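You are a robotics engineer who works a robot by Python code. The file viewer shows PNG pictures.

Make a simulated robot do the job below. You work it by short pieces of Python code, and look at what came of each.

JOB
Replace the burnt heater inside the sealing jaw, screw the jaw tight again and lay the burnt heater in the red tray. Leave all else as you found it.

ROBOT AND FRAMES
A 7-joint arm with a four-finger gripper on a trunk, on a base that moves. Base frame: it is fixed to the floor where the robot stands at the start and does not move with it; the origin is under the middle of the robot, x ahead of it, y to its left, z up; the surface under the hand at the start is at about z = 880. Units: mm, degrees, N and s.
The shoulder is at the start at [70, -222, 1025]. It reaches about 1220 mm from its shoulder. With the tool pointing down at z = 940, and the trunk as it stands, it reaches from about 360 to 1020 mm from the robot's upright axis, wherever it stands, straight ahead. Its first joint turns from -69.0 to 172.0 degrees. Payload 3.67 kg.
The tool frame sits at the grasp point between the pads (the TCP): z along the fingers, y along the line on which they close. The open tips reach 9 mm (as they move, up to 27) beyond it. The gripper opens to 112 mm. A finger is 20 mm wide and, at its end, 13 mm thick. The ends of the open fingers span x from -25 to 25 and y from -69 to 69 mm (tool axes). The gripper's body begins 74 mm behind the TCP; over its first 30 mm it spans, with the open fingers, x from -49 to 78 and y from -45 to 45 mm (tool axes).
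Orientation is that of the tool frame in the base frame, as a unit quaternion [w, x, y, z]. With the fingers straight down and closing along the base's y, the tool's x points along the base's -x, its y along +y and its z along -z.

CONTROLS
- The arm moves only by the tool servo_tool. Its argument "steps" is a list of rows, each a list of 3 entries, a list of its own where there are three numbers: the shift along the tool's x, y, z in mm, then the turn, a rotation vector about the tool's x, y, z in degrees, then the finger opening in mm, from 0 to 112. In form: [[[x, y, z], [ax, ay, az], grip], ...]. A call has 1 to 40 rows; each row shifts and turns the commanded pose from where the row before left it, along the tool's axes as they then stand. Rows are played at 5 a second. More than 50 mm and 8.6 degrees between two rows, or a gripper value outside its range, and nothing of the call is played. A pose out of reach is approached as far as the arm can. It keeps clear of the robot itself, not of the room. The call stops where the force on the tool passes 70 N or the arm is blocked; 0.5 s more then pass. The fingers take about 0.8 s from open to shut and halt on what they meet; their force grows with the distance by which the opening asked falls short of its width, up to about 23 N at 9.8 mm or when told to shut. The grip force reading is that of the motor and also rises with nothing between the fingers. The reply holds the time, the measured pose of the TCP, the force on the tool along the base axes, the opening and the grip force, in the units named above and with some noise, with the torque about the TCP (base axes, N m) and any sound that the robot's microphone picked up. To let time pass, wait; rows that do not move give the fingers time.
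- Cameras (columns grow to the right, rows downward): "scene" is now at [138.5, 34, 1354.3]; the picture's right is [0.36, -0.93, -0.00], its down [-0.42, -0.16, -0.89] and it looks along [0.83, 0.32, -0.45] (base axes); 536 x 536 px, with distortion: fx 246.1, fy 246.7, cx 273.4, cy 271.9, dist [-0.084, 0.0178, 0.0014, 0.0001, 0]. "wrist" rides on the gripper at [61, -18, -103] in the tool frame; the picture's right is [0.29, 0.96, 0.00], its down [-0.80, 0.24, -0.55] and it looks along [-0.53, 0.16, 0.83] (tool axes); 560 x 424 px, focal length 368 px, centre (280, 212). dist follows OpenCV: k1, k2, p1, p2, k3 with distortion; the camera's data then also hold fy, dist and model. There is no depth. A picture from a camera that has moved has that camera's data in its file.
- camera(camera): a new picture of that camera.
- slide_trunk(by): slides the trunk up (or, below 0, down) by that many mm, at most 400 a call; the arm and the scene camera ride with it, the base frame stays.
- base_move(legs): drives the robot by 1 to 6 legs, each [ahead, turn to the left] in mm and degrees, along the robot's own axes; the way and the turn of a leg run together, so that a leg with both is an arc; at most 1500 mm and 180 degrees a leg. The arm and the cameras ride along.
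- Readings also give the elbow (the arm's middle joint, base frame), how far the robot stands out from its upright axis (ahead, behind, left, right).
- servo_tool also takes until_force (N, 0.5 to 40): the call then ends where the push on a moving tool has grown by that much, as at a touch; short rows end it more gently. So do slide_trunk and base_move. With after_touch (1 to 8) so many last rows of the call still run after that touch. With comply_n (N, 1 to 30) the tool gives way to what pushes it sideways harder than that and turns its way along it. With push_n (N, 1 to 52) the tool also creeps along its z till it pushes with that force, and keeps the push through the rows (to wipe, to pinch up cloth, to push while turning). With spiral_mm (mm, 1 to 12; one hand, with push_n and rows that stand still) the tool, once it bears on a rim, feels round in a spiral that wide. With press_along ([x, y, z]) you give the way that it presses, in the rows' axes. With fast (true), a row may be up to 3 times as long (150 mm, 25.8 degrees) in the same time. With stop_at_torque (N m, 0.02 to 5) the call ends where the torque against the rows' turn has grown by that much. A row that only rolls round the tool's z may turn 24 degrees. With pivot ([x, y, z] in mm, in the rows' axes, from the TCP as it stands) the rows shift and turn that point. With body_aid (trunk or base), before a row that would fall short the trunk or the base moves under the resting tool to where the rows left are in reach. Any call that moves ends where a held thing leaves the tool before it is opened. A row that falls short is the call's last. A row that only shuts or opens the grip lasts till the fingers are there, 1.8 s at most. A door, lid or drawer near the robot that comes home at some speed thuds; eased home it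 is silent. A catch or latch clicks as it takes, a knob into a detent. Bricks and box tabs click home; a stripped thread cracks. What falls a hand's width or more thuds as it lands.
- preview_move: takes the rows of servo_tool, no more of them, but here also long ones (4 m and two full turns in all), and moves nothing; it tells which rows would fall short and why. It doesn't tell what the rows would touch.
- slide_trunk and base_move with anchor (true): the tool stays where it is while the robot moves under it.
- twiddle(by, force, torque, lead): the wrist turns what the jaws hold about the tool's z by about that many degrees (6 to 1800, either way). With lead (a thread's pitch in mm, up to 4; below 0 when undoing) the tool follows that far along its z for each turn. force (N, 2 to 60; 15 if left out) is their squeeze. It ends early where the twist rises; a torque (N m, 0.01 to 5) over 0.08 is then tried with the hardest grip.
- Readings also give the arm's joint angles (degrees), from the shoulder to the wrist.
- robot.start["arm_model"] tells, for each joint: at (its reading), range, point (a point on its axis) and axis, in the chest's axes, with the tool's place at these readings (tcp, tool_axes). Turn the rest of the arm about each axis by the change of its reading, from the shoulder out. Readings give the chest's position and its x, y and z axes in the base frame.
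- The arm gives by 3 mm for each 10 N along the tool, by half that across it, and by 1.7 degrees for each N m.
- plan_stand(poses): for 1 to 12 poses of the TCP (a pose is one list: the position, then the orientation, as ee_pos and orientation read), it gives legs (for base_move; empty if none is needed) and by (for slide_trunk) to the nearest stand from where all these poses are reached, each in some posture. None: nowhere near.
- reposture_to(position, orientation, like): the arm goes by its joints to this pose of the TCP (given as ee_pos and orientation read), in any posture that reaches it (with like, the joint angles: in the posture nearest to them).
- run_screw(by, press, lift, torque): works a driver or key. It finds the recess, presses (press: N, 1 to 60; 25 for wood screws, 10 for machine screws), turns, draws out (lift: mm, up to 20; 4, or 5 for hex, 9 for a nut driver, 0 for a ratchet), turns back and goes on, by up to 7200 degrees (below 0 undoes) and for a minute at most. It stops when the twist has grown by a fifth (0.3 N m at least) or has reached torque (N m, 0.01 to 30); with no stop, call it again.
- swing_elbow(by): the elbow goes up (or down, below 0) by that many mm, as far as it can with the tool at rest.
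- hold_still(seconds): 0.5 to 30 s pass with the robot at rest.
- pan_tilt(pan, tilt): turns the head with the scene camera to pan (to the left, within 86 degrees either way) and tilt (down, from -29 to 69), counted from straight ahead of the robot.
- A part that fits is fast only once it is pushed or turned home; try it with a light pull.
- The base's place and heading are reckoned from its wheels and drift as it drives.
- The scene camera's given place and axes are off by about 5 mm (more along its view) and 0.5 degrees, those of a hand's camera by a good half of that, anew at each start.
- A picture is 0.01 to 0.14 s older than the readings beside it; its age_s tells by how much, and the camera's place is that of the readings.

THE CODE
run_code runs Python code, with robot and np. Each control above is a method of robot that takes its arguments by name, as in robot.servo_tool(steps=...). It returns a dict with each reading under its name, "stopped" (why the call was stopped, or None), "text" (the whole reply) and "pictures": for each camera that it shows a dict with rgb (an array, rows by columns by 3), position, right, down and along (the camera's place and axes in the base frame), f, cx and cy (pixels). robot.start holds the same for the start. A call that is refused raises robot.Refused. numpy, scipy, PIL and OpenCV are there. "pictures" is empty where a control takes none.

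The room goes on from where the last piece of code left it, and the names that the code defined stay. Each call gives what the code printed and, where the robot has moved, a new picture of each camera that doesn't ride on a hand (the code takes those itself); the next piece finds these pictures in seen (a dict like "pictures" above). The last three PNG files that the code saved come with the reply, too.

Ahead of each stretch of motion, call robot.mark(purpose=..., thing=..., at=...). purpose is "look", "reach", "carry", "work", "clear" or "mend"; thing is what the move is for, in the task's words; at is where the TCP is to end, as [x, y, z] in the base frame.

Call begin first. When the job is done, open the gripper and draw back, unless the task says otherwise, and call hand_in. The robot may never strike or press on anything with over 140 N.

Request:
begin()

```text
The code runs in /workdir/runs/start0.
t: 0.0
ee_pos: [631.7, 22.4, 1130.2]
orientation: [-0.001, 0.0, 1.0, 0.0]
wrist_force: [0.2, -0.9, 0.1]
moment: [0.03, -0.02, 0.01]
width: 112.2
grip_force: 0.1
joint angles: [166.2, -3.4, 24.8, 100.8, -3.0, -65.3, 26.1]
elbow: [226.2, -173.5, 1520.8]
trunk travel left (down, up): [-473.0, 367.0]
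robot x, y, heading: [0.7, -2.1, 0.1]
stands out: [695.0, 280.0, 300.0, 300.0]
chest position: [1.1, -0.6, 1024.9]
chest axes: [[1.0, 0.0, -0.0001], [0.0, 1.0, 0.0002], [0.0001, -0.0002, 1.0]]
head pan, tilt: [21.2, 27.0]
at 0 s; pictures: scene
```

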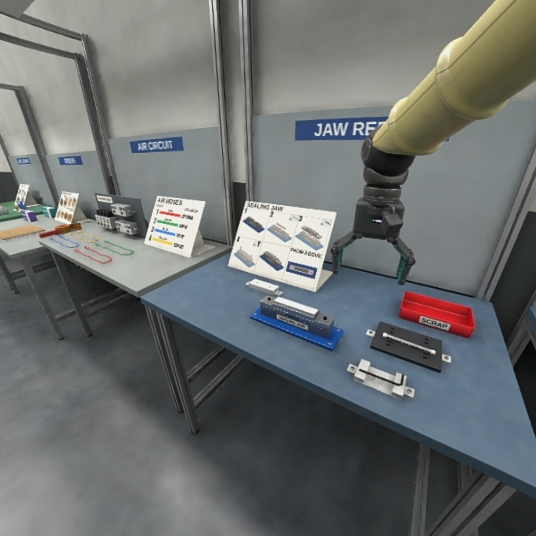

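```python
from PIL import Image
import cv2, json
print({k:(v if k not in('pictures',) else None) for k,v in robot.start.items()})
def save(p,name,scale=1,crop=None):
    im=Image.fromarray(p['rgb'] if isinstance(p,dict) else p)
    if crop: im=im.crop(crop)
    if scale!=1: im=im.resize((int(im.width*scale),int(im.height*scale)),Image.BICUBIC)
    im.save(name)
s=robot.camera(camera='scene'); w=robot.camera(camera='wrist')
S0=s['pictures']['scene']; W0=w['pictures']['wrist']
print({k:v for k,v in S0.items() if k!='rgb'}); print({k:v for k,v in W0.items() if k!='rgb'})
save(S0,'s0.png',4,(215,180,495,420)); save(W0,'w0.png',2)
```

```text
{'stopped': None, 'text': 't: 0.0\nee_pos: [631.7, 22.4, 1130.2]\norientation: [-0.001, 0.0, 1.0, 0.0]\nwrist_force: [0.2, -0.9, 0.1]\nmoment: [0.03, -0.02, 0.01]\nwidth: 112.2\ngrip_force: 0.1\njoint angles: [166.2, -3.4, 24.8, 100.8, -3.0, -65.3, 26.1]\nelbow: [226.2, -173.5, 1520.8]\ntrunk travel left (down, up): [-473.0, 367.0]\nrobot x, y, heading: [0.7, -2.1, 0.1]\nstands out: [695.0, 280.0, 300.0, 300.0]\nchest position: [1.1, -0.6, 1024.9]\nchest axes: [[1.0, 0.0, -0.0001], [0.0, 1.0, 0.0002], [0.0001, -0.0002, 1.0]]\nhead pan, tilt: [21.2, 27.0]', 't': 0.0, 'ee_pos': [631.7, 22.4, 1130.2], 'orientation': [-0.001, 0.0, 1.0, 0.0], 'wrist_force': [0.2, -0.9, 0.1], 'moment': [0.03, -0.02, 0.01], 'width': 112.2, 'grip_force': 0.1, 'joint angles': [166.2, -3.4, 24.8, 100.8, -3.0, -65.3, 26.1], 'elbow': [226.2, -173.5, 1520.8], 'trunk travel left (down, up)': [-473.0, 367.0], 'robot x, y, heading': [0.7, -2.1, 0.1], 'stands out': [695.0, 280.0, 300.0, 300.0], 'chest position': [1.1, -0.6, 1024.9], 'chest axes': [[1.0, 0.0, -0.0001], [0.0, 1.0, 0.0002], [0.0001, -0.0002, 1.0]], 'head pan, tilt': [21.2, 27.0], 'pictures': None, 'arm_model':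 {'at': [166.23, -3.41, 24.84, 100.83, -3.0, -65.27, 26.14], 'range': [[-66.0, 170.0], [-23.0, 147.0], [-147.0, 147.0], [2.0, 144.0], [-164.0, 164.0], [-115.0, 115.0], [-172.0, 172.0]], 'point': [[69.9, -136.0, 0.1], [69.9, -221.3, 0.1], [106.9, -212.0, 151.4], [225.4, -175.0, 495.5], [365.2, -108.4, 464.4], [631.3, 22.3, 327.9], [631.3, 22.3, 272.9]], 'axis': [[0.0, -1.0, 0.0002], [0.9713, 0.0, -0.2379], [0.2375, 0.0596, 0.9696], [-0.4208, 0.9059, 0.0474], [0.8153, 0.4006, -0.4182], [0.441, -0.8975, 0.0001], [0.0002, 0.0, -1.0]], 'slides': [False, False, False, False, False, False, False], 'tcp': [631.3, 22.3, 106.4], 'tool_axes': [[-1.0, -0.0005, -0.0002], [-0.0005, 1.0, 0.0], [0.0002, 0.0, -1.0]]}}
{'position': array([ 138.5,   34. , 1354.3]), 'right': array([ 3.618e-01, -9.323e-01, -2.000e-04]), 'down': array([-0.4229, -0.1639, -0.8912]), 'along': array([ 0.8308,  0.3225, -0.4536]), 'f': 246.1, 'cx': 273.4, 'cy': 271.9, 'fy': 246.7, 'dist': array([-0.084 ,  0.0178,  0.0014,  0.0001,  0.    ]), 'model': 'radial', 'age_s': 0.034}
{'position': array([ 572.4,    2.6, 1233.2]), 'right': array([-0.2887,  0.9575,  0.0026]), 'down': array([0.7978, 0.2391, 0.5535]), 'along': array([ 0.5293,  0.1619, -0.8329]), 'f': 368.1, 'cx': 280.0, 'cy': 212.0, 'age_s': 0.027}
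at 0 s; pictures: s0.png, w0.png
```

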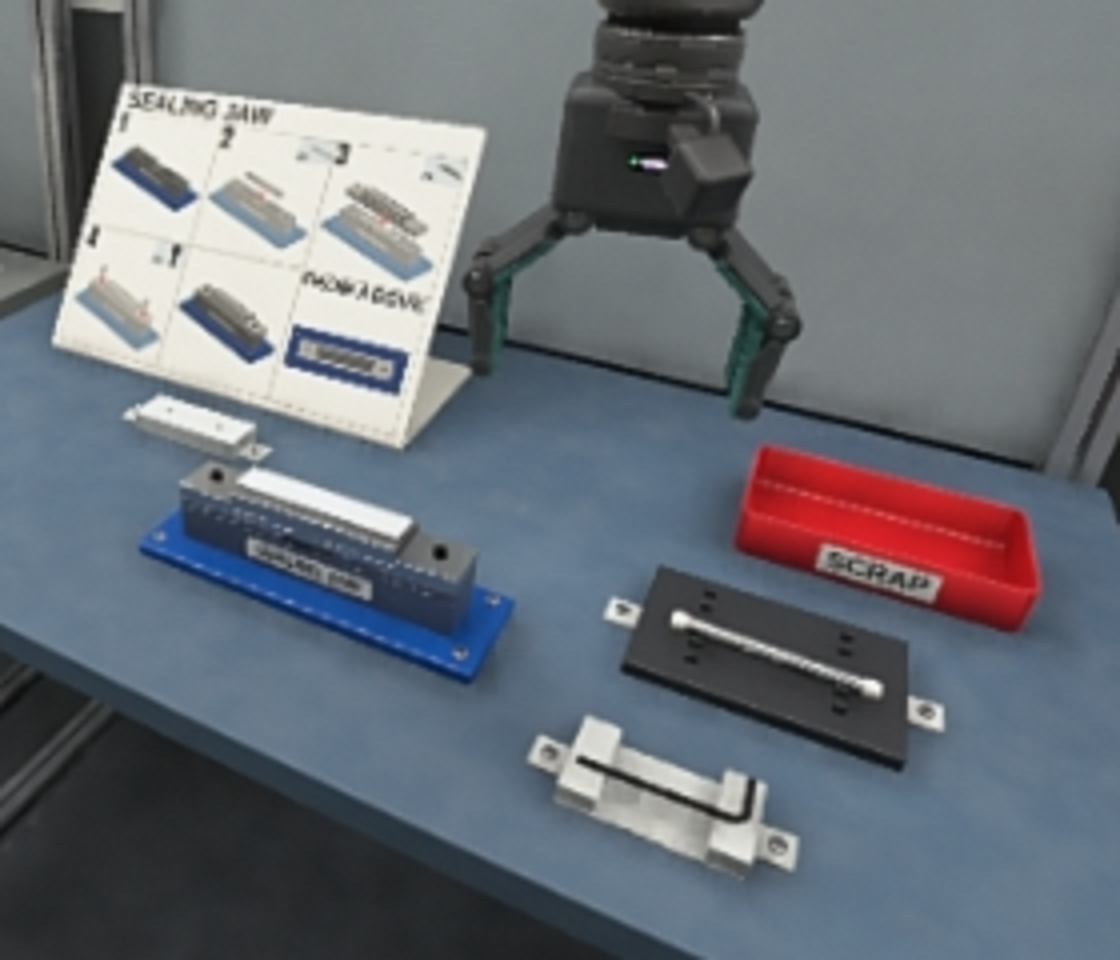

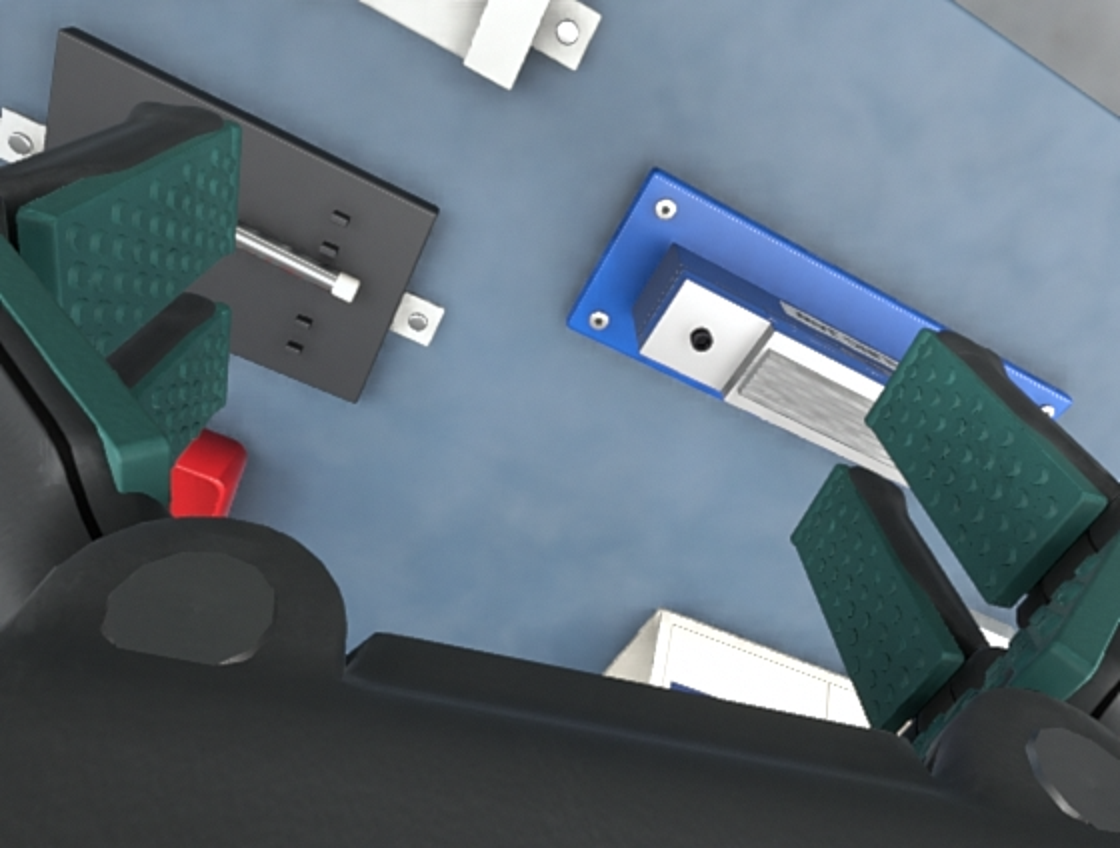

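```python
from scipy.spatial.transform import Rotation as Rot
def ray(P,u,v):
    if 'dist' in P:
        K=np.array([[P['f'],0,P['cx']],[0,P['fy'],P['cy']],[0,0,1]])
        x,y=cv2.undistortPoints(np.array([[[u,v]]],float),K,np.array(P['dist']))[0,0]
    else:
        x=(u-P['cx'])/P['f']; y=(v-P['cy'])/P['f']
    d=x*np.array(P['right'])+y*np.array(P['down'])+np.array(P['along'])
    return np.array(P['position'],float),d/np.linalg.norm(d)
def onz(P,u,v,z):
    o,d=ray(P,u,v); return o+d*(z-o[2])/d[2]
def proj(P,X):
    X=np.atleast_2d(np.array(X,float))-P['position']
    c=np.stack([X@P['right'],X@P['down'],X@P['along']],1)
    x=c[:,0]/c[:,2]; y=c[:,1]/c[:,2]
    if 'dist' in P:
        k1,k2,p1,p2,k3=P['dist']; r2=x*x+y*y; q=1+k1*r2+k2*r2*r2+k3*r2**3
        x,y=x*q+2*p1*x*y+p2*(r2+2*x*x), y*q+p1*(r2+2*y*y)+2*p2*x*y
    return np.stack([x*P['f']+P['cx'],y*P.get('fy',P['f'])+P['cy']],1)
def tri(obs):
    A=np.zeros((3,3));b=np.zeros(3);R=[]
    for P,u,v in obs:
        o,d=ray(P,u,v);M=np.eye(3)-np.outer(d,d);A+=M;b+=M@o;R.append((o,M))
    X=np.linalg.solve(A,b)
    return X.round(1),[round(float(np.linalg.norm(M@(X-o))),1) for o,M in R]
def avg(cam,n=6):
    ps=[robot.camera(camera=cam)['pictures'][cam] for i in range(n)]
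    P=dict(ps[-1]); P['rgb']=np.mean([p['rgb'].astype(float) for p in ps],0).round().astype(np.uint8)
    for k in('position','right','down','along'): P[k]=np.mean([p[k] for p in ps],0)
    return P
def ortho(P,z,x0,x1,y0,y1,s=3):
    # top view: up = +x, left=+y
    xs=np.arange(x1,x0,-1/s); ys=np.arange(y1,y0,-1/s)
    X,Y=np.meshgrid(xs,ys,indexing='ij')
    uv=proj(P,np.stack([X.ravel(),Y.ravel(),np.full(X.size,z)],1)).astype(np.float32)
    im=cv2.remap(P['rgb'],uv[:,0].reshape(X.shape),uv[:,1].reshape(X.shape),cv2.INTER_CUBIC)
    im=np.ascontiguousarray(im)
    st=50 if s<4 else (20 if s<8 else 10)
    for x in range(int(np.ceil(x0/st)*st),int(x1),st):
        r=int(round((x1-x)*s)); cv2.line(im,(0,r),(12,r),(255,255,0),1); cv2.putText(im,str(x),(14,r+4),0,0.4,(255,255,0),1)
        for y in range(int(np.ceil(y0/st)*st),int(y1),st):
            c=int(round((y1-y)*s)); cv2.drawMarker(im,(c,r),(255,160,0),cv2.MARKER_CROSS,5,1)
    for y in range(int(np.ceil(y0/st)*st),int(y1),st):
        c=int(round((y1-y)*s)); cv2.line(im,(c,0),(c,12),(255,255,0),1); cv2.putText(im,str(y),(c-12,24),0,0.4,(255,255,0),1)
    return im
S0=avg('scene',12); W0=avg('wrist',6)
def sc(u,v): return (S0,215+u/4-0.375,180+v/4-0.375)
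def wr(u,v): return (W0,u/2-.25,v/2-.25)
print('screw R',tri([sc(440,552),wr(701,339)]))
print('plate corner near R',tri([sc(470,675),wr(655,169)]))
print('plate corner far R',tri([sc(515,597),wr(567,324)]))
print('heater L end',tri([sc(680,620),wr(347,287)]))
print('keyholder bolt',tri([sc(548,753),wr(567,32)]))
print('black bolt',tri([sc(623,609),wr(418,320)]))
print('card corner',tri([sc(402,447),wr(661,610)]))
save(ortho(S0,885,400,900,-250,450,1.6),'o.png')
save(S0,'card.png',8,(222,195,342,300))
save(S0,'jaw.png',9,(240,270,350,355))
```

```text
screw R (array([696.2, 102.6, 938.9]), [3.9, 3.9])
plate corner near R (array([645.2,  67.5, 882.9]), [4.0, 4.0])
plate corner far R (array([730. ,  50.2, 888. ]), [4.8, 4.8])
heater L end (array([744. , -62.7, 886.9]), [5.9, 5.9])
keyholder bolt (array([604.3,  11.8, 873.4]), [4.5, 4.5])
black bolt (array([756.3, -25.4, 876.9]), [5.6, 5.6])
card corner (array([915.1, 174.3, 884.6]), [5.4, 5.4])
at 0 s; pictures: o.png, card.png, jaw.png
```

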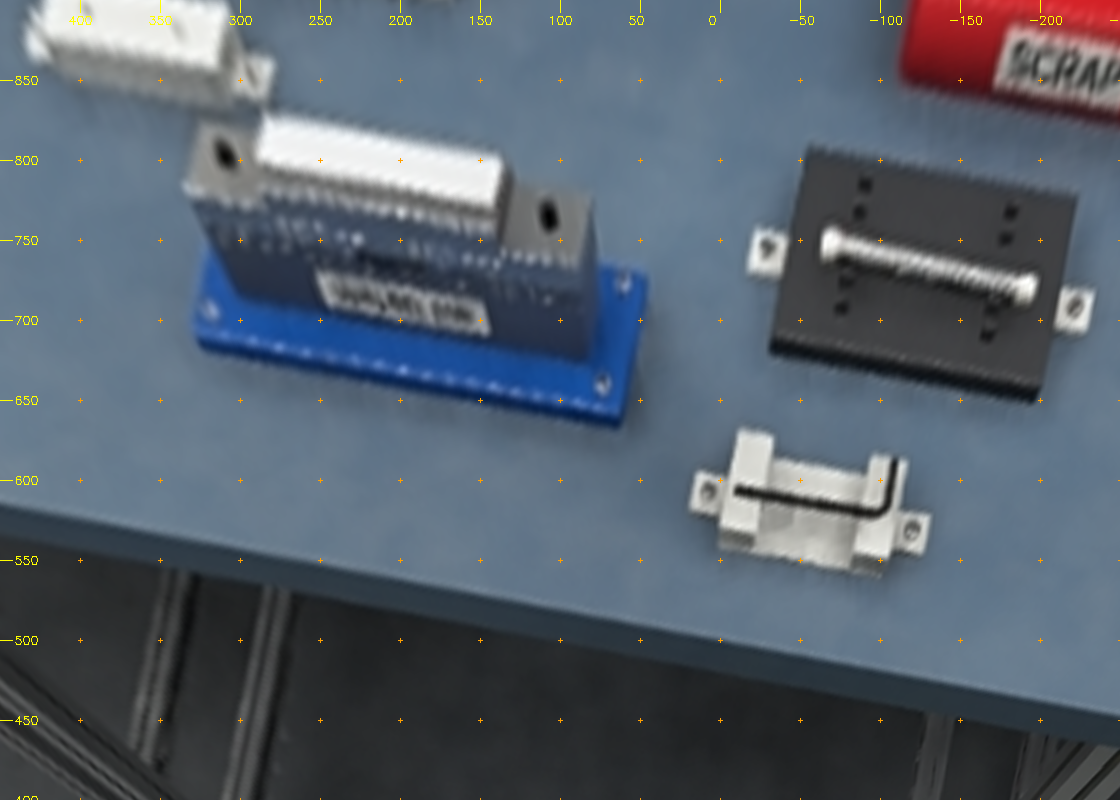

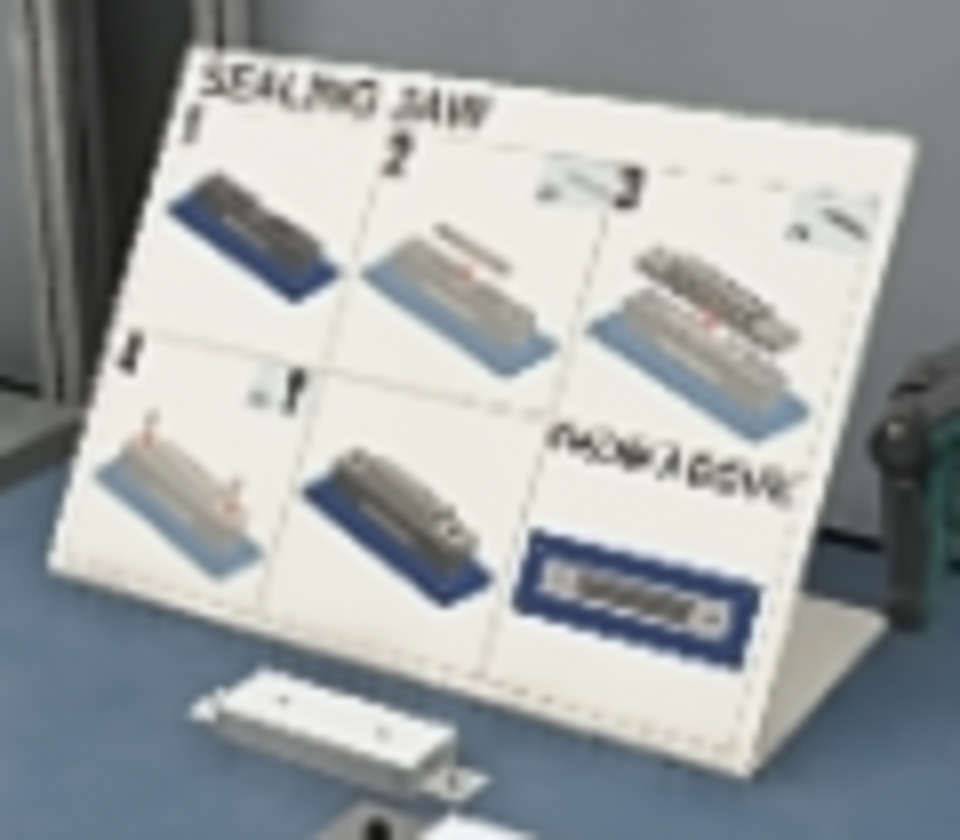

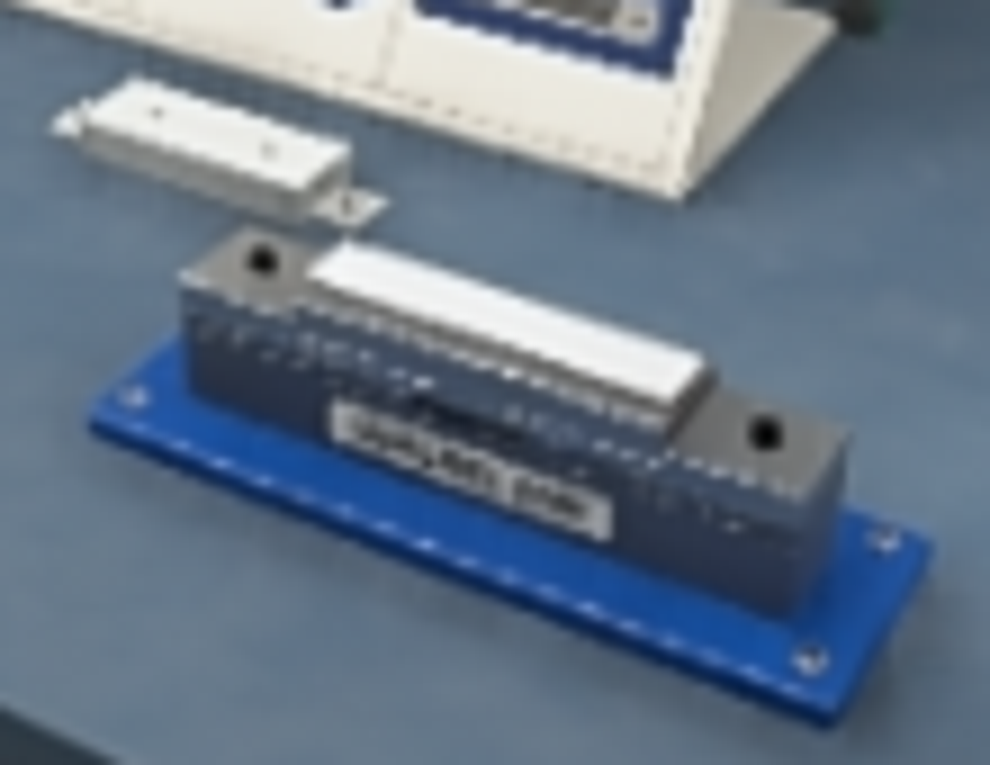

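```python
def qR(q): return Rot.from_quat([q[1],q[2],q[3],q[0]]).as_matrix()
def Rq(R):
    q=Rot.from_matrix(R).as_quat(); return [q[3],q[0],q[1],q[2]]
r=robot.camera(camera='wrist'); print(r['text']); print(r.keys())
R0=qR(robot.start['orientation']); p0=np.array(robot.start['ee_pos'])
WT=dict(W0); WT['position']=R0.T@(W0['position']-p0)
for k in('right','down','along'): WT[k]=R0.T@W0[k]
print({k:v for k,v in WT.items() if k!='rgb'})
for (u,v,y) in [(925,331,56),(866,420,56),(838,465,56),(791,540,56),(1105,500,56),(1005,605,56),(960,660,56),(885,730,56),(240,125,-56),(237,250,-56),(228,305,-56),(226,405,-56),(50,215,-56)]:
    o,d=ray(WT,u/2,v/2); print((u,v),(o+d*(y-o[1])/d[1]).round(1))
save(S0,'key.png',12,(340,345,425,410))
save(S0,'grip.png',8,(320,170,430,295))
save(W0,'w1.png',6,(300,110,460,250))
```

```text
taken
dict_keys(['stopped', 'text', 'taken', 'pictures'])
{'position': array([  59.50588119,  -19.8       , -102.88119412]), 'right': array([ 0.28870462,  0.9575    , -0.0020226 ]), 'down': array([-0.79669141,  0.2391    , -0.55509449]), 'along': array([-0.53096474,  0.1619    ,  0.83183974]), 'f': 368.1, 'cx': 280.0, 'cy': 212.0, 'age_s': 0.027}
(925, 331) [23.6 56.   9.7]
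(866, 420) [ 4.3 56.  10.3]
(838, 465) [-6.3 56.  10.1]
(791, 540) [-26.3  56.    9.9]
(1105, 500) [ 25.7  56.  -37.4]
(1005, 605) [  7.1  56.  -37.1]
(960, 660) [ -3.4  56.  -37.7]
(885, 730) [-21.9  56.  -36.4]
(240, 125) [ 25.2 -56.    6.1]
(237, 250) [  5.5 -56.    8. ]
(228, 305) [ -3.  -56.    5.3]
(226, 405) [-23.8 -56.    7.2]
(50, 215) [ 27.4 -56.  -39.9]
at 0 s; pictures: key.png, grip.png, w1.png
```

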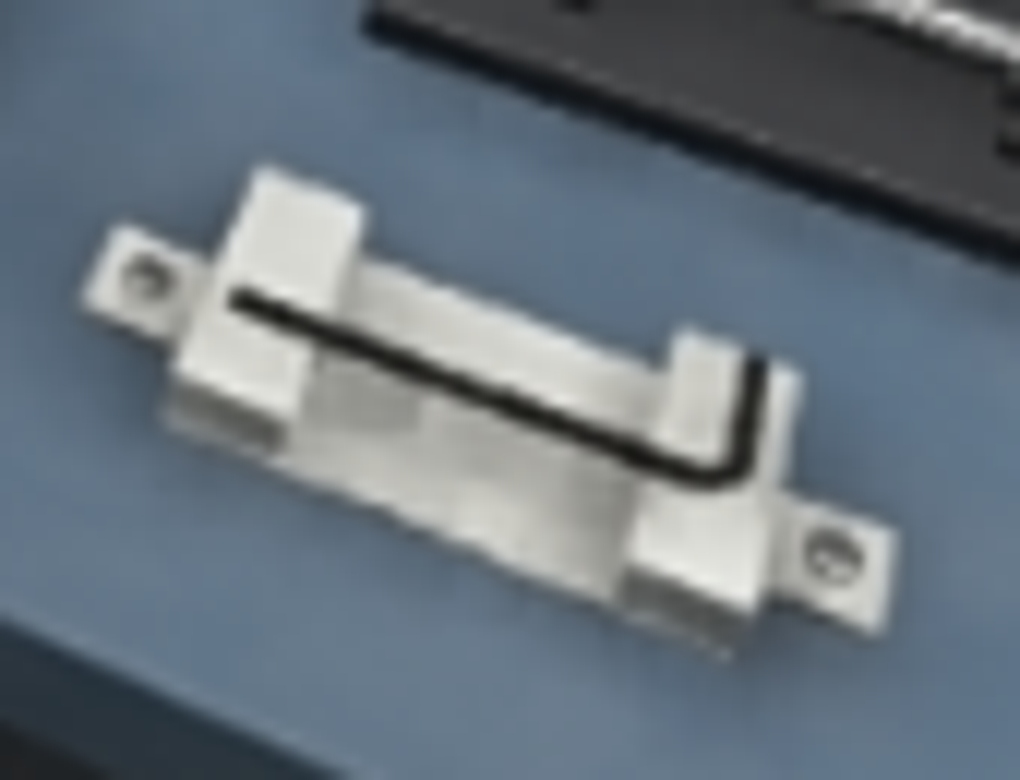

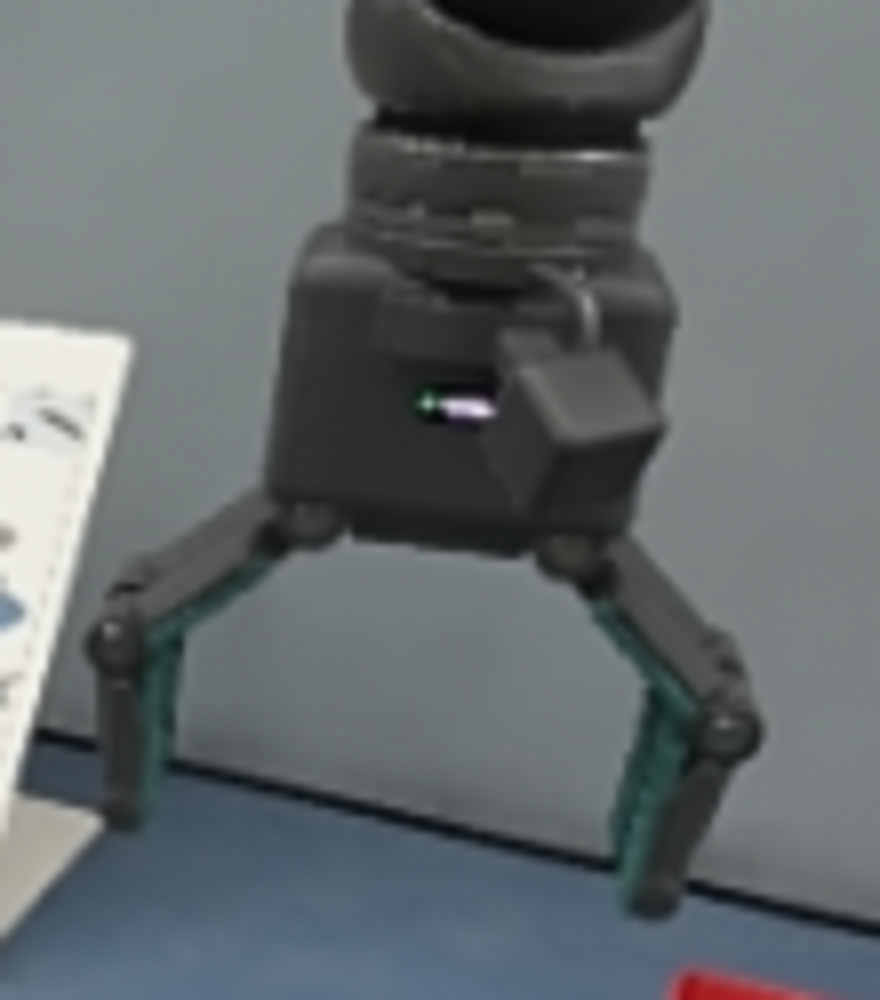

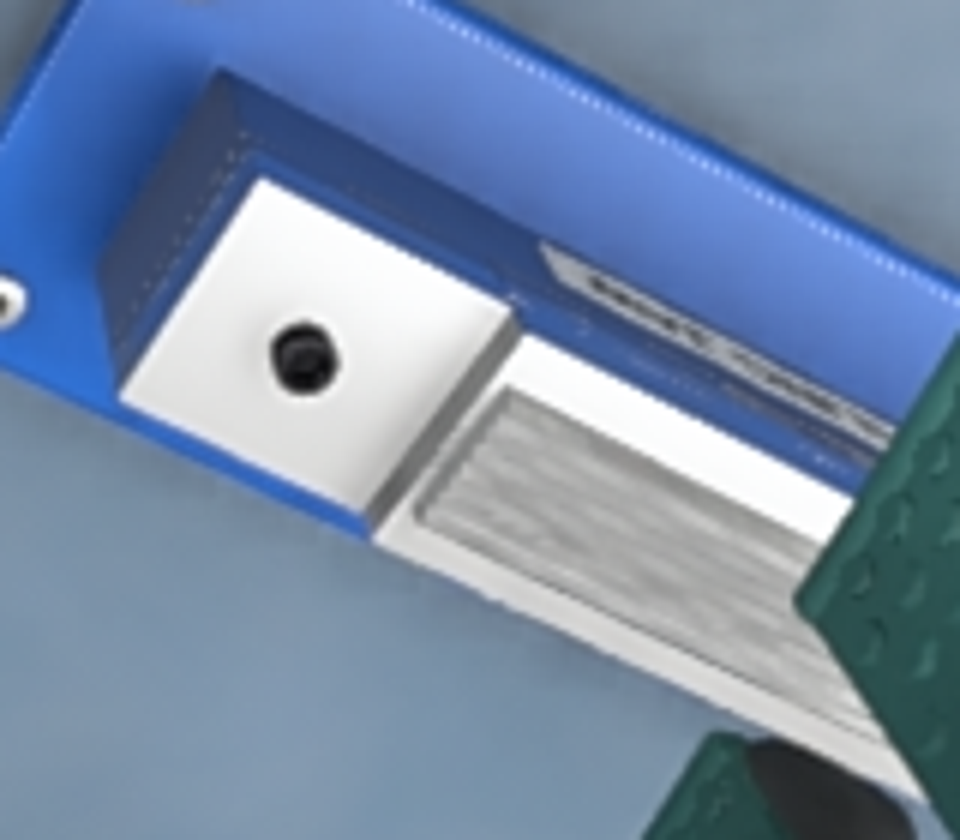

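```python
ps=[robot.camera(camera='wrist')['pictures']['wrist'] for i in range(4)]
for p in ps: print(p['position'],p['along'],p['right'])
for z in (895,902):
    print([onz(S0,340+u/12-.5,345+v/12-.5,z).round(1) for u,v in[(232,297),(738,485),(757,355)]])
print('block corner',tri([(S0,340+262/12-.5,345+167/12-.5),wr(510,88)]),onz(W0,255,44,900),onz(S0,340+262/12-.5,345+167/12-.5,900))
print('bolt',onz(W0,283.5,16,883),onz(*sc(548,753),883))
# block height from scene
a=onz(S0,340+727/12-.5,345+655/12-.5,880); print(a,[onz(S0,340+752/12-.5,345+612/12-.5,z).round(1) for z in(895,900,905)])
ang=np.radians(9.9); eL=np.array([np.sin(ang),np.cos(ang),0]); eF=np.array([np.cos(ang),-np.sin(ang),0]); eZ=np.array([0,0,1.])
def frame(x,z):
    z=np.array(z,float);z/=np.linalg.norm(z);x=np.array(x,float);x=x-z*(x@z);x/=np.linalg.norm(x);return np.stack([x,np.cross(z,x),z],1)
def rz(a): return Rot.from_rotvec([0,0,np.radians(a)]).as_matrix()
class St: pass
st=St(); st.p=p0.copy(); st.R=R0.copy(); st.g=112.; st.last=robot.start; LOG=[]
def rows_from(poses,p=None,R=None):
    p=st.p if p is None else p; R=st.R if R is None else R; rows=[]
    for (q,Q,g) in poses:
        rows.append([[float(v) for v in R.T@(q-p)],[float(v) for v in np.degrees(Rot.from_matrix(R.T@Q).as_rotvec())],float(g)]); p,R=q,Q
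    return rows
def path(wps,step=40,astep=8,ease=True):
    # wps: (p,R,g); straight pieces
    out=[];p,R,g=st.p,st.R,st.g
    for w in wps:
        q,Q,h=w[:3]; q=np.array(q,float); Q=R if Q is None else Q; h=g if h is None else h
        s=w[3] if len(w)>3 else step
        rv=Rot.from_matrix(R.T@Q).as_rotvec()
        n=max(1,int(np.ceil(np.linalg.norm(q-p)/s)),int(np.ceil(np.degrees(np.linalg.norm(rv))/astep)))
        for i in range(1,n+1):
            t=i/n; out.append((p+(q-p)*t,R@Rot.from_rotvec(rv*t).as_matrix(),h if abs(h-g)/n<3.5 else g+(h-g)*t))
        p,R,g=q,Q,h
    return out
def show(r):
    print({k:r[k] for k in('t','ee_pos','wrist_force','moment','width','grip_force','joint angles','stopped') if k in r})
    skip=('t:','ee_pos','orientation','wrist_force','moment','width','grip_force','joint angles','elbow','trunk travel','robot x','stands out','chest','head pan')
    ex=[l for l in r['text'].split('\n') if not l.startswith(skip)]
    if ex: print('  ',' | '.join(ex))
def meas(r=None):
    r=r or st.last; return np.array(r['ee_pos'],float),qR(r['orientation'])
def play(poses,quiet=False,**kw):
    rows=rows_from(poses); r=robot.servo_tool(steps=rows,**kw); st.last=r; LOG.append(r)
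    if r['stopped'] or 'push_n' in kw or 'comply_n' in kw: st.p,st.R=meas(r); st.g=poses[-1][2]
    else: st.p,st.R,st.g=poses[-1][0].copy(),poses[-1][1].copy(),poses[-1][2]
    if not quiet:
        show(r); p,R=meas(r); print('   err',(p-poses[-1][0]).round(1),np.degrees(Rot.from_matrix(R@poses[-1][1].T).as_rotvec()).round(2))
    return r
def go(wps,step=40,astep=8,**kw): return play(path(wps,step,astep),**kw)
def prev(wps,**kw):
    r=robot.preview_move(steps=rows_from(path(wps,**kw))); print(r['text']); return r
t=np.radians(30); Rk=frame(-eL,eF*np.sin(t)-eZ*np.cos(t))
key0=np.array([566,-55,902.])
prev([(key0-Rk[:,2]*110,Rk,40),(key0-Rk[:,2]*20,Rk,20)])
```

```text
[ 572.4    2.6 1233.2] [ 0.5293  0.1619 -0.8329] [-0.2887  0.9575  0.0026]
[ 572.4    2.6 1233.2] [ 0.5293  0.1619 -0.8329] [-0.2887  0.9575  0.0026]
[ 572.4    2.6 1233.2] [ 0.5293  0.1619 -0.8329] [-0.2887  0.9575  0.0026]
[ 572.4    2.6 1233.2] [ 0.5293  0.1619 -0.8329] [-0.2887  0.9575  0.0026]
[array([584.3,  -8. , 895. ]), array([ 570.4, -100.8,  895. ]), array([ 603.7, -106. ,  895. ])]
[array([577.5,  -7.3, 902. ]), array([563.8, -98.7, 902. ]), array([ 596.6, -103.9,  902. ])]
block corner (array([630.8,  -6.8, 886.4]), [5.2, 5.2]) [629.11323128  -1.16094006 900.        ] [615.98295858 -10.61025532 900.        ]
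bolt [604.00238441  16.169557   883.        ] [594.29589101   7.87807614 883.        ]
[ 544.61428963 -101.25235889  880.        ] [array([ 542.4, -101.7,  895. ]), array([ 538. , -100.2,  900. ]), array([533.6, -98.7, 905. ])]
every row is in reach
at 0 s; pictures: scene
```

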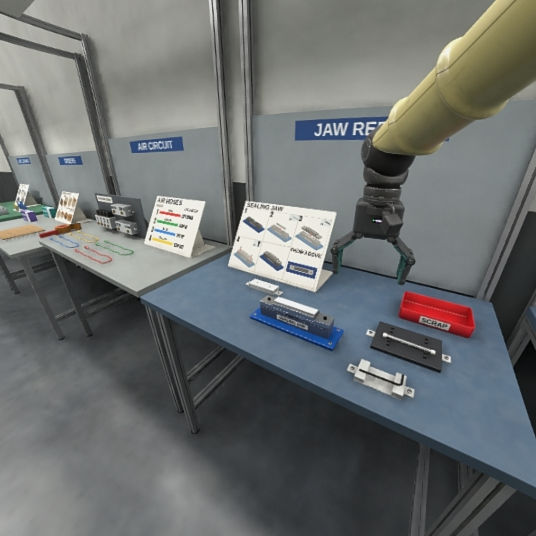

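```python
key0=np.array([586,-47,897.])
robot.mark(purpose='reach',thing='hex key',at=list(key0-Rk[:,2]*20))
t=np.radians(12); Rm=frame(-eL,eF*np.sin(t)-eZ*np.cos(t)); Rm=rz(-20)@Rm
r=go([(np.array([570,-30,1020.]),Rm,90)],step=25)
print(r['pictures'].keys())
V=[]
def snap(n=4):
    P=avg('wrist',n); P['p'],P['R']=meas(); P['cp'],P['cR']=st.p.copy(),st.R.copy(); P['w']=st.last['width']; P['q']=st.last['joint angles']; V.append(P); print('view',len(V)-1); return P
W0['p'],W0['R']=p0,R0; W0['cp'],W0['cR']=p0,R0; V.append(W0)
P=snap(); save(P,'w.png',2)
print(P['R'].T@(P['position']-P['p']),P['R'].T@P['along'])
```

```text
{'t': 2.1, 'ee_pos': [569.4, -30.6, 1021.5], 'wrist_force': [0.5, -0.2, 0.1], 'moment': [0.0, -0.04, -0.02], 'width': 90.0, 'grip_force': 0.1, 'joint angles': [166.4, 4.6, 31.2, 122.1, -30.2, -46.2, -10.4], 'stopped': None}
   joints allow a turn about the tool's z of: [190.0, -190.0]
   err [-0.6 -0.6  1.5] [-0.09  0.01  0.14]
dict_keys([])
view 1
[  61.02132003  -18.54530816 -102.91102977] [-0.52986039  0.15753401  0.83323715]
at 2 s; pictures: scene, w.png
```

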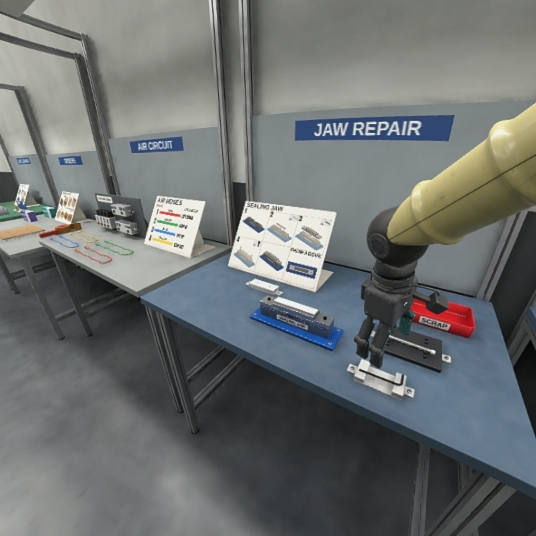

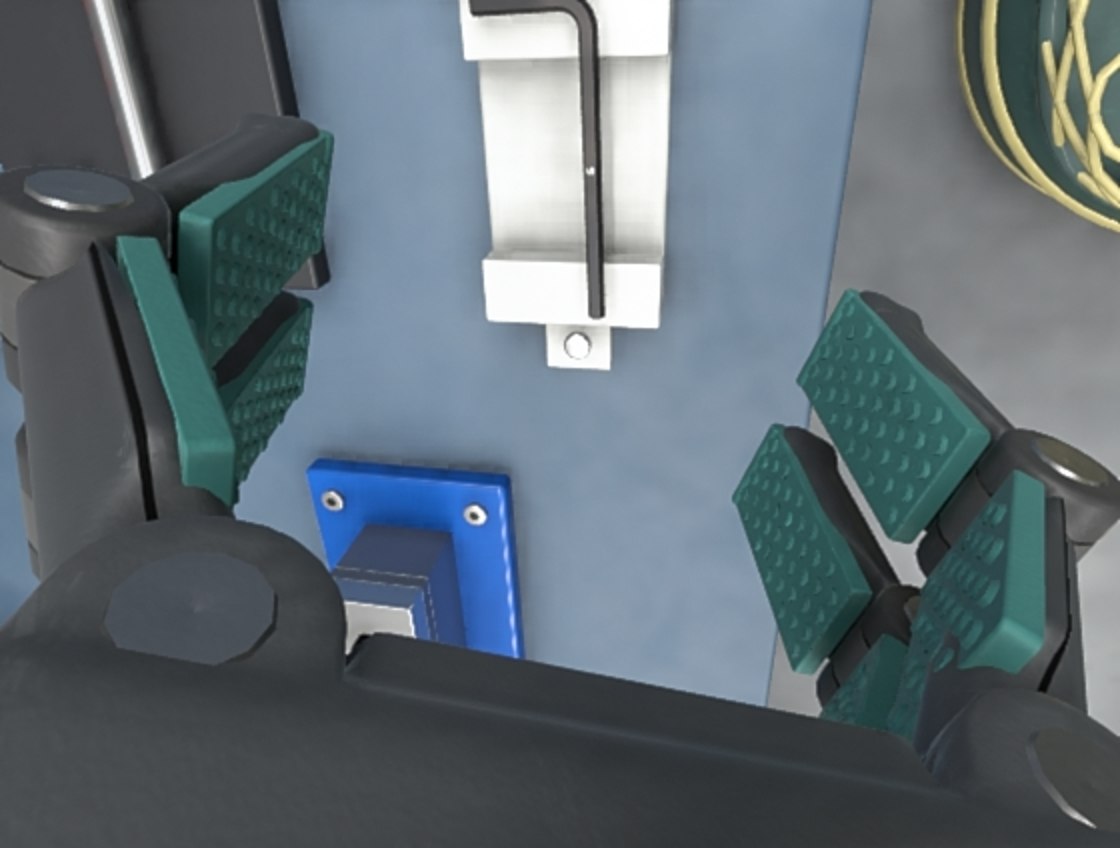

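```python
def px(i,u,v,s=2,o=(0,0)): return (V[i],o[0]+(u+.5)/s-.5,o[1]+(v+.5)/s-.5)
print('bolt',tri([px(0,567,32),px(1,577,346)]))
print('block corner far-left',tri([px(0,510,88),px(1,486,321)]))
print('block corner far-inner',tri([px(0,464,64),px(1,483,260)]))
print('tab corner',tri([px(0,577,70),px(1,548,366)]))
print('tab corner',tri([px(0,602,15),px(1,611,369)]))
print('plate bolt near',tri([px(0,666,209),px(1,475,515)]))
print('plate bolt far',tri([px(0,598,321),px(1,332,501)]))
print('cap corner near',tri([(W0,300+260/6-.5,110+178/6-.5),px(1,411,609)]))
save(V[1],'k.png',6,(220,0,350,190))
save(V[1],'j.png',8,(145,220,275,335))
save(ortho(V[1],897,540,650,-130,40,6),'o.png')
```

```text
bolt (array([603.9,  16.1, 880.7]), [0.3, 0.3])
block corner far-left (array([630.8,  -1.8, 891.8]), [0.5, 0.5])
block corner far-inner (array([627.6, -22.6, 888.1]), [0.0, 0.0])
tab corner (array([617.6,  24.6, 876.5]), [0.2, 0.2])
tab corner (array([593.8,  28.6, 876.9]), [0.2, 0.2])
plate bolt near (array([660. ,  81.5, 890.7]), [0.0, 0.0])
plate bolt far (array([723.5,  69.1, 891.1]), [0.1, 0.1])
cap corner near (array([673.6,  90.1, 936.9]), [0.1, 0.1])
at 2 s; pictures: k.png, j.png, o.png
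```

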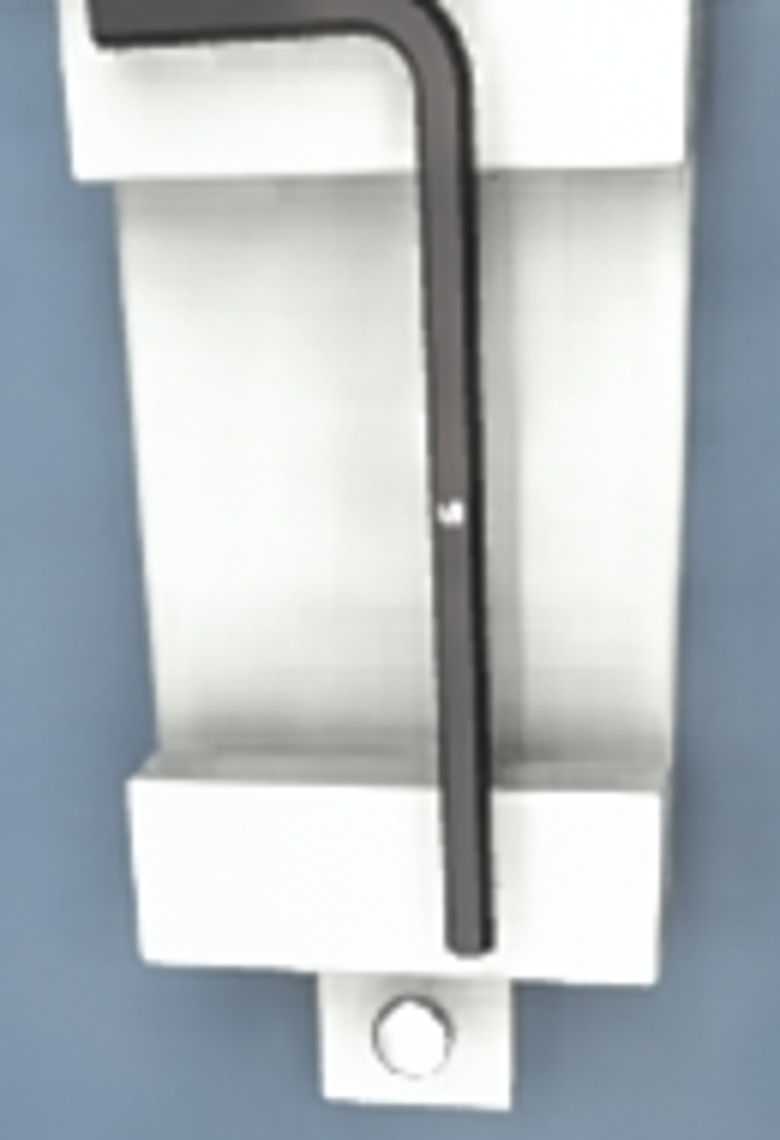

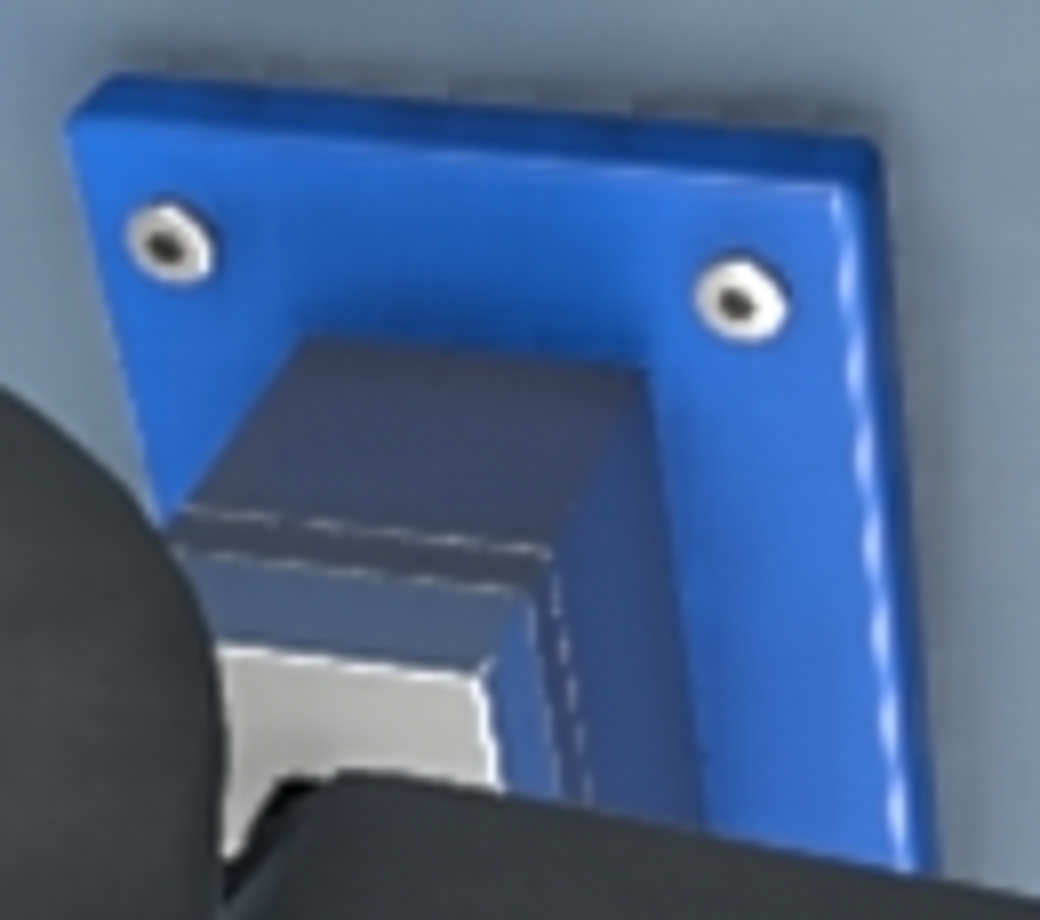

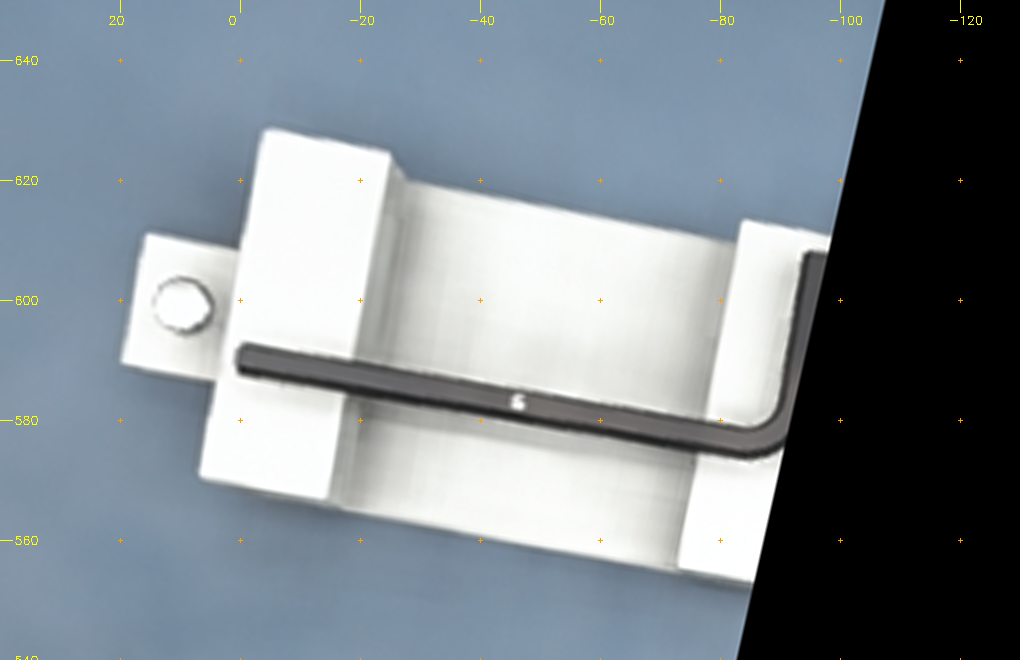

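```python
zk=893.3
a=onz(*px(1,469,950,6,(220,0)),zk); b=onz(*px(1,445,130,6,(220,0)),zk); print(a,b,np.degrees(np.arctan2((a-b)[0],(a-b)[1])))
print('gap edges',onz(*px(1,418,172,6,(220,0)),890.8),onz(*px(1,440,786,6,(220,0)),890.8))
print('short inner',onz(*px(1,97,47,6,(220,0)),zk),onz(*px(1,350,35,6,(220,0)),zk))
kL=(a-b)/np.linalg.norm(a-b); kF=np.cross(kL,eZ)
t=np.radians(30); Rk=frame(-kL,kF*np.sin(t)-eZ*np.cos(t))
g0=b+kL*(-48.5-b[1])/kL[1]; print(g0)
r=go([(g0-Rk[:,2]*(18+45),Rk,30)],step=20)
P=snap(); save(P,'w.png',2)
print(P['R'].T@(P['position']-P['p']),P['R'].T@P['along'])
```

```text
[591.31652191   1.34720059 893.3       ] [577.3789494  -80.12901044 893.3       ] 9.707234659483422
gap edges [581.14624414 -77.12390488 890.8       ] [591.34686215 -17.10723134 890.8       ]
short inner [609.10807157 -94.23257471 893.3       ] [584.62623262 -89.8065134  893.3       ]
[582.78950569 -48.5        893.3       ]
{'t': 3.4, 'ee_pos': [552.7, -43.6, 949.4], 'wrist_force': [0.4, 0.3, -0.1], 'moment': [-0.01, 0.0, -0.05], 'width': 29.8, 'grip_force': 0.1, 'joint angles': [169.7, -4.1, 27.8, 137.0, -70.4, -20.0, 12.5], 'stopped': None}
   joints allow a turn about the tool's z of: [160.0, -190.0]
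   err [ 1.  -0.4  1.5] [ 0.13 -0.19  0.09]
view 2
[  61.48042233  -18.26793925 -101.42647616] [-0.53061731  0.16038001  0.83229157]
at 3 s; pictures: scene, w.png
```

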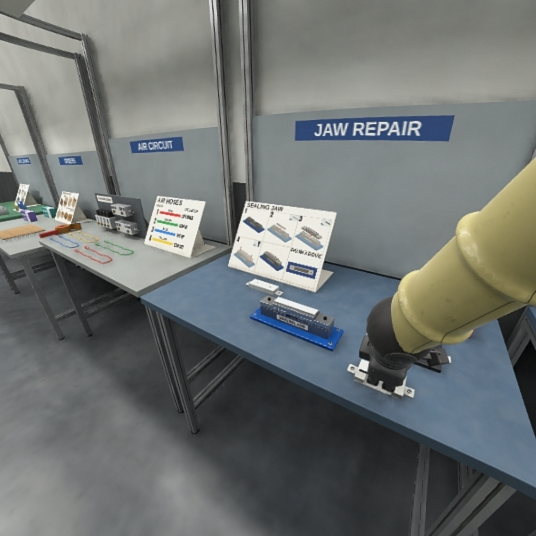

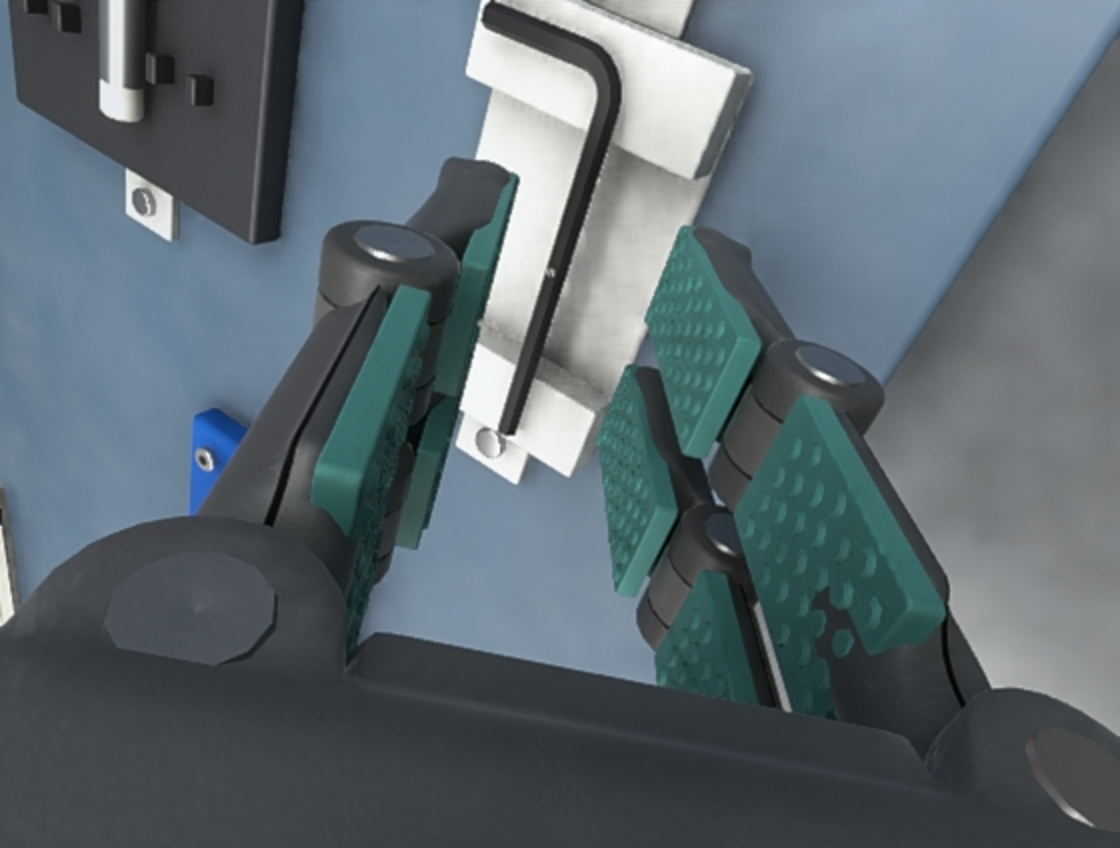

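```python
save(V[2],'a.png',6,(215,0,385,130))
save(V[2],'b.png',6,(215,105,385,255))
save(V[2],'c.png',6,(40,40,150,250))
```

```text
at 3 s; pictures: a.png, b.png, c.png
```

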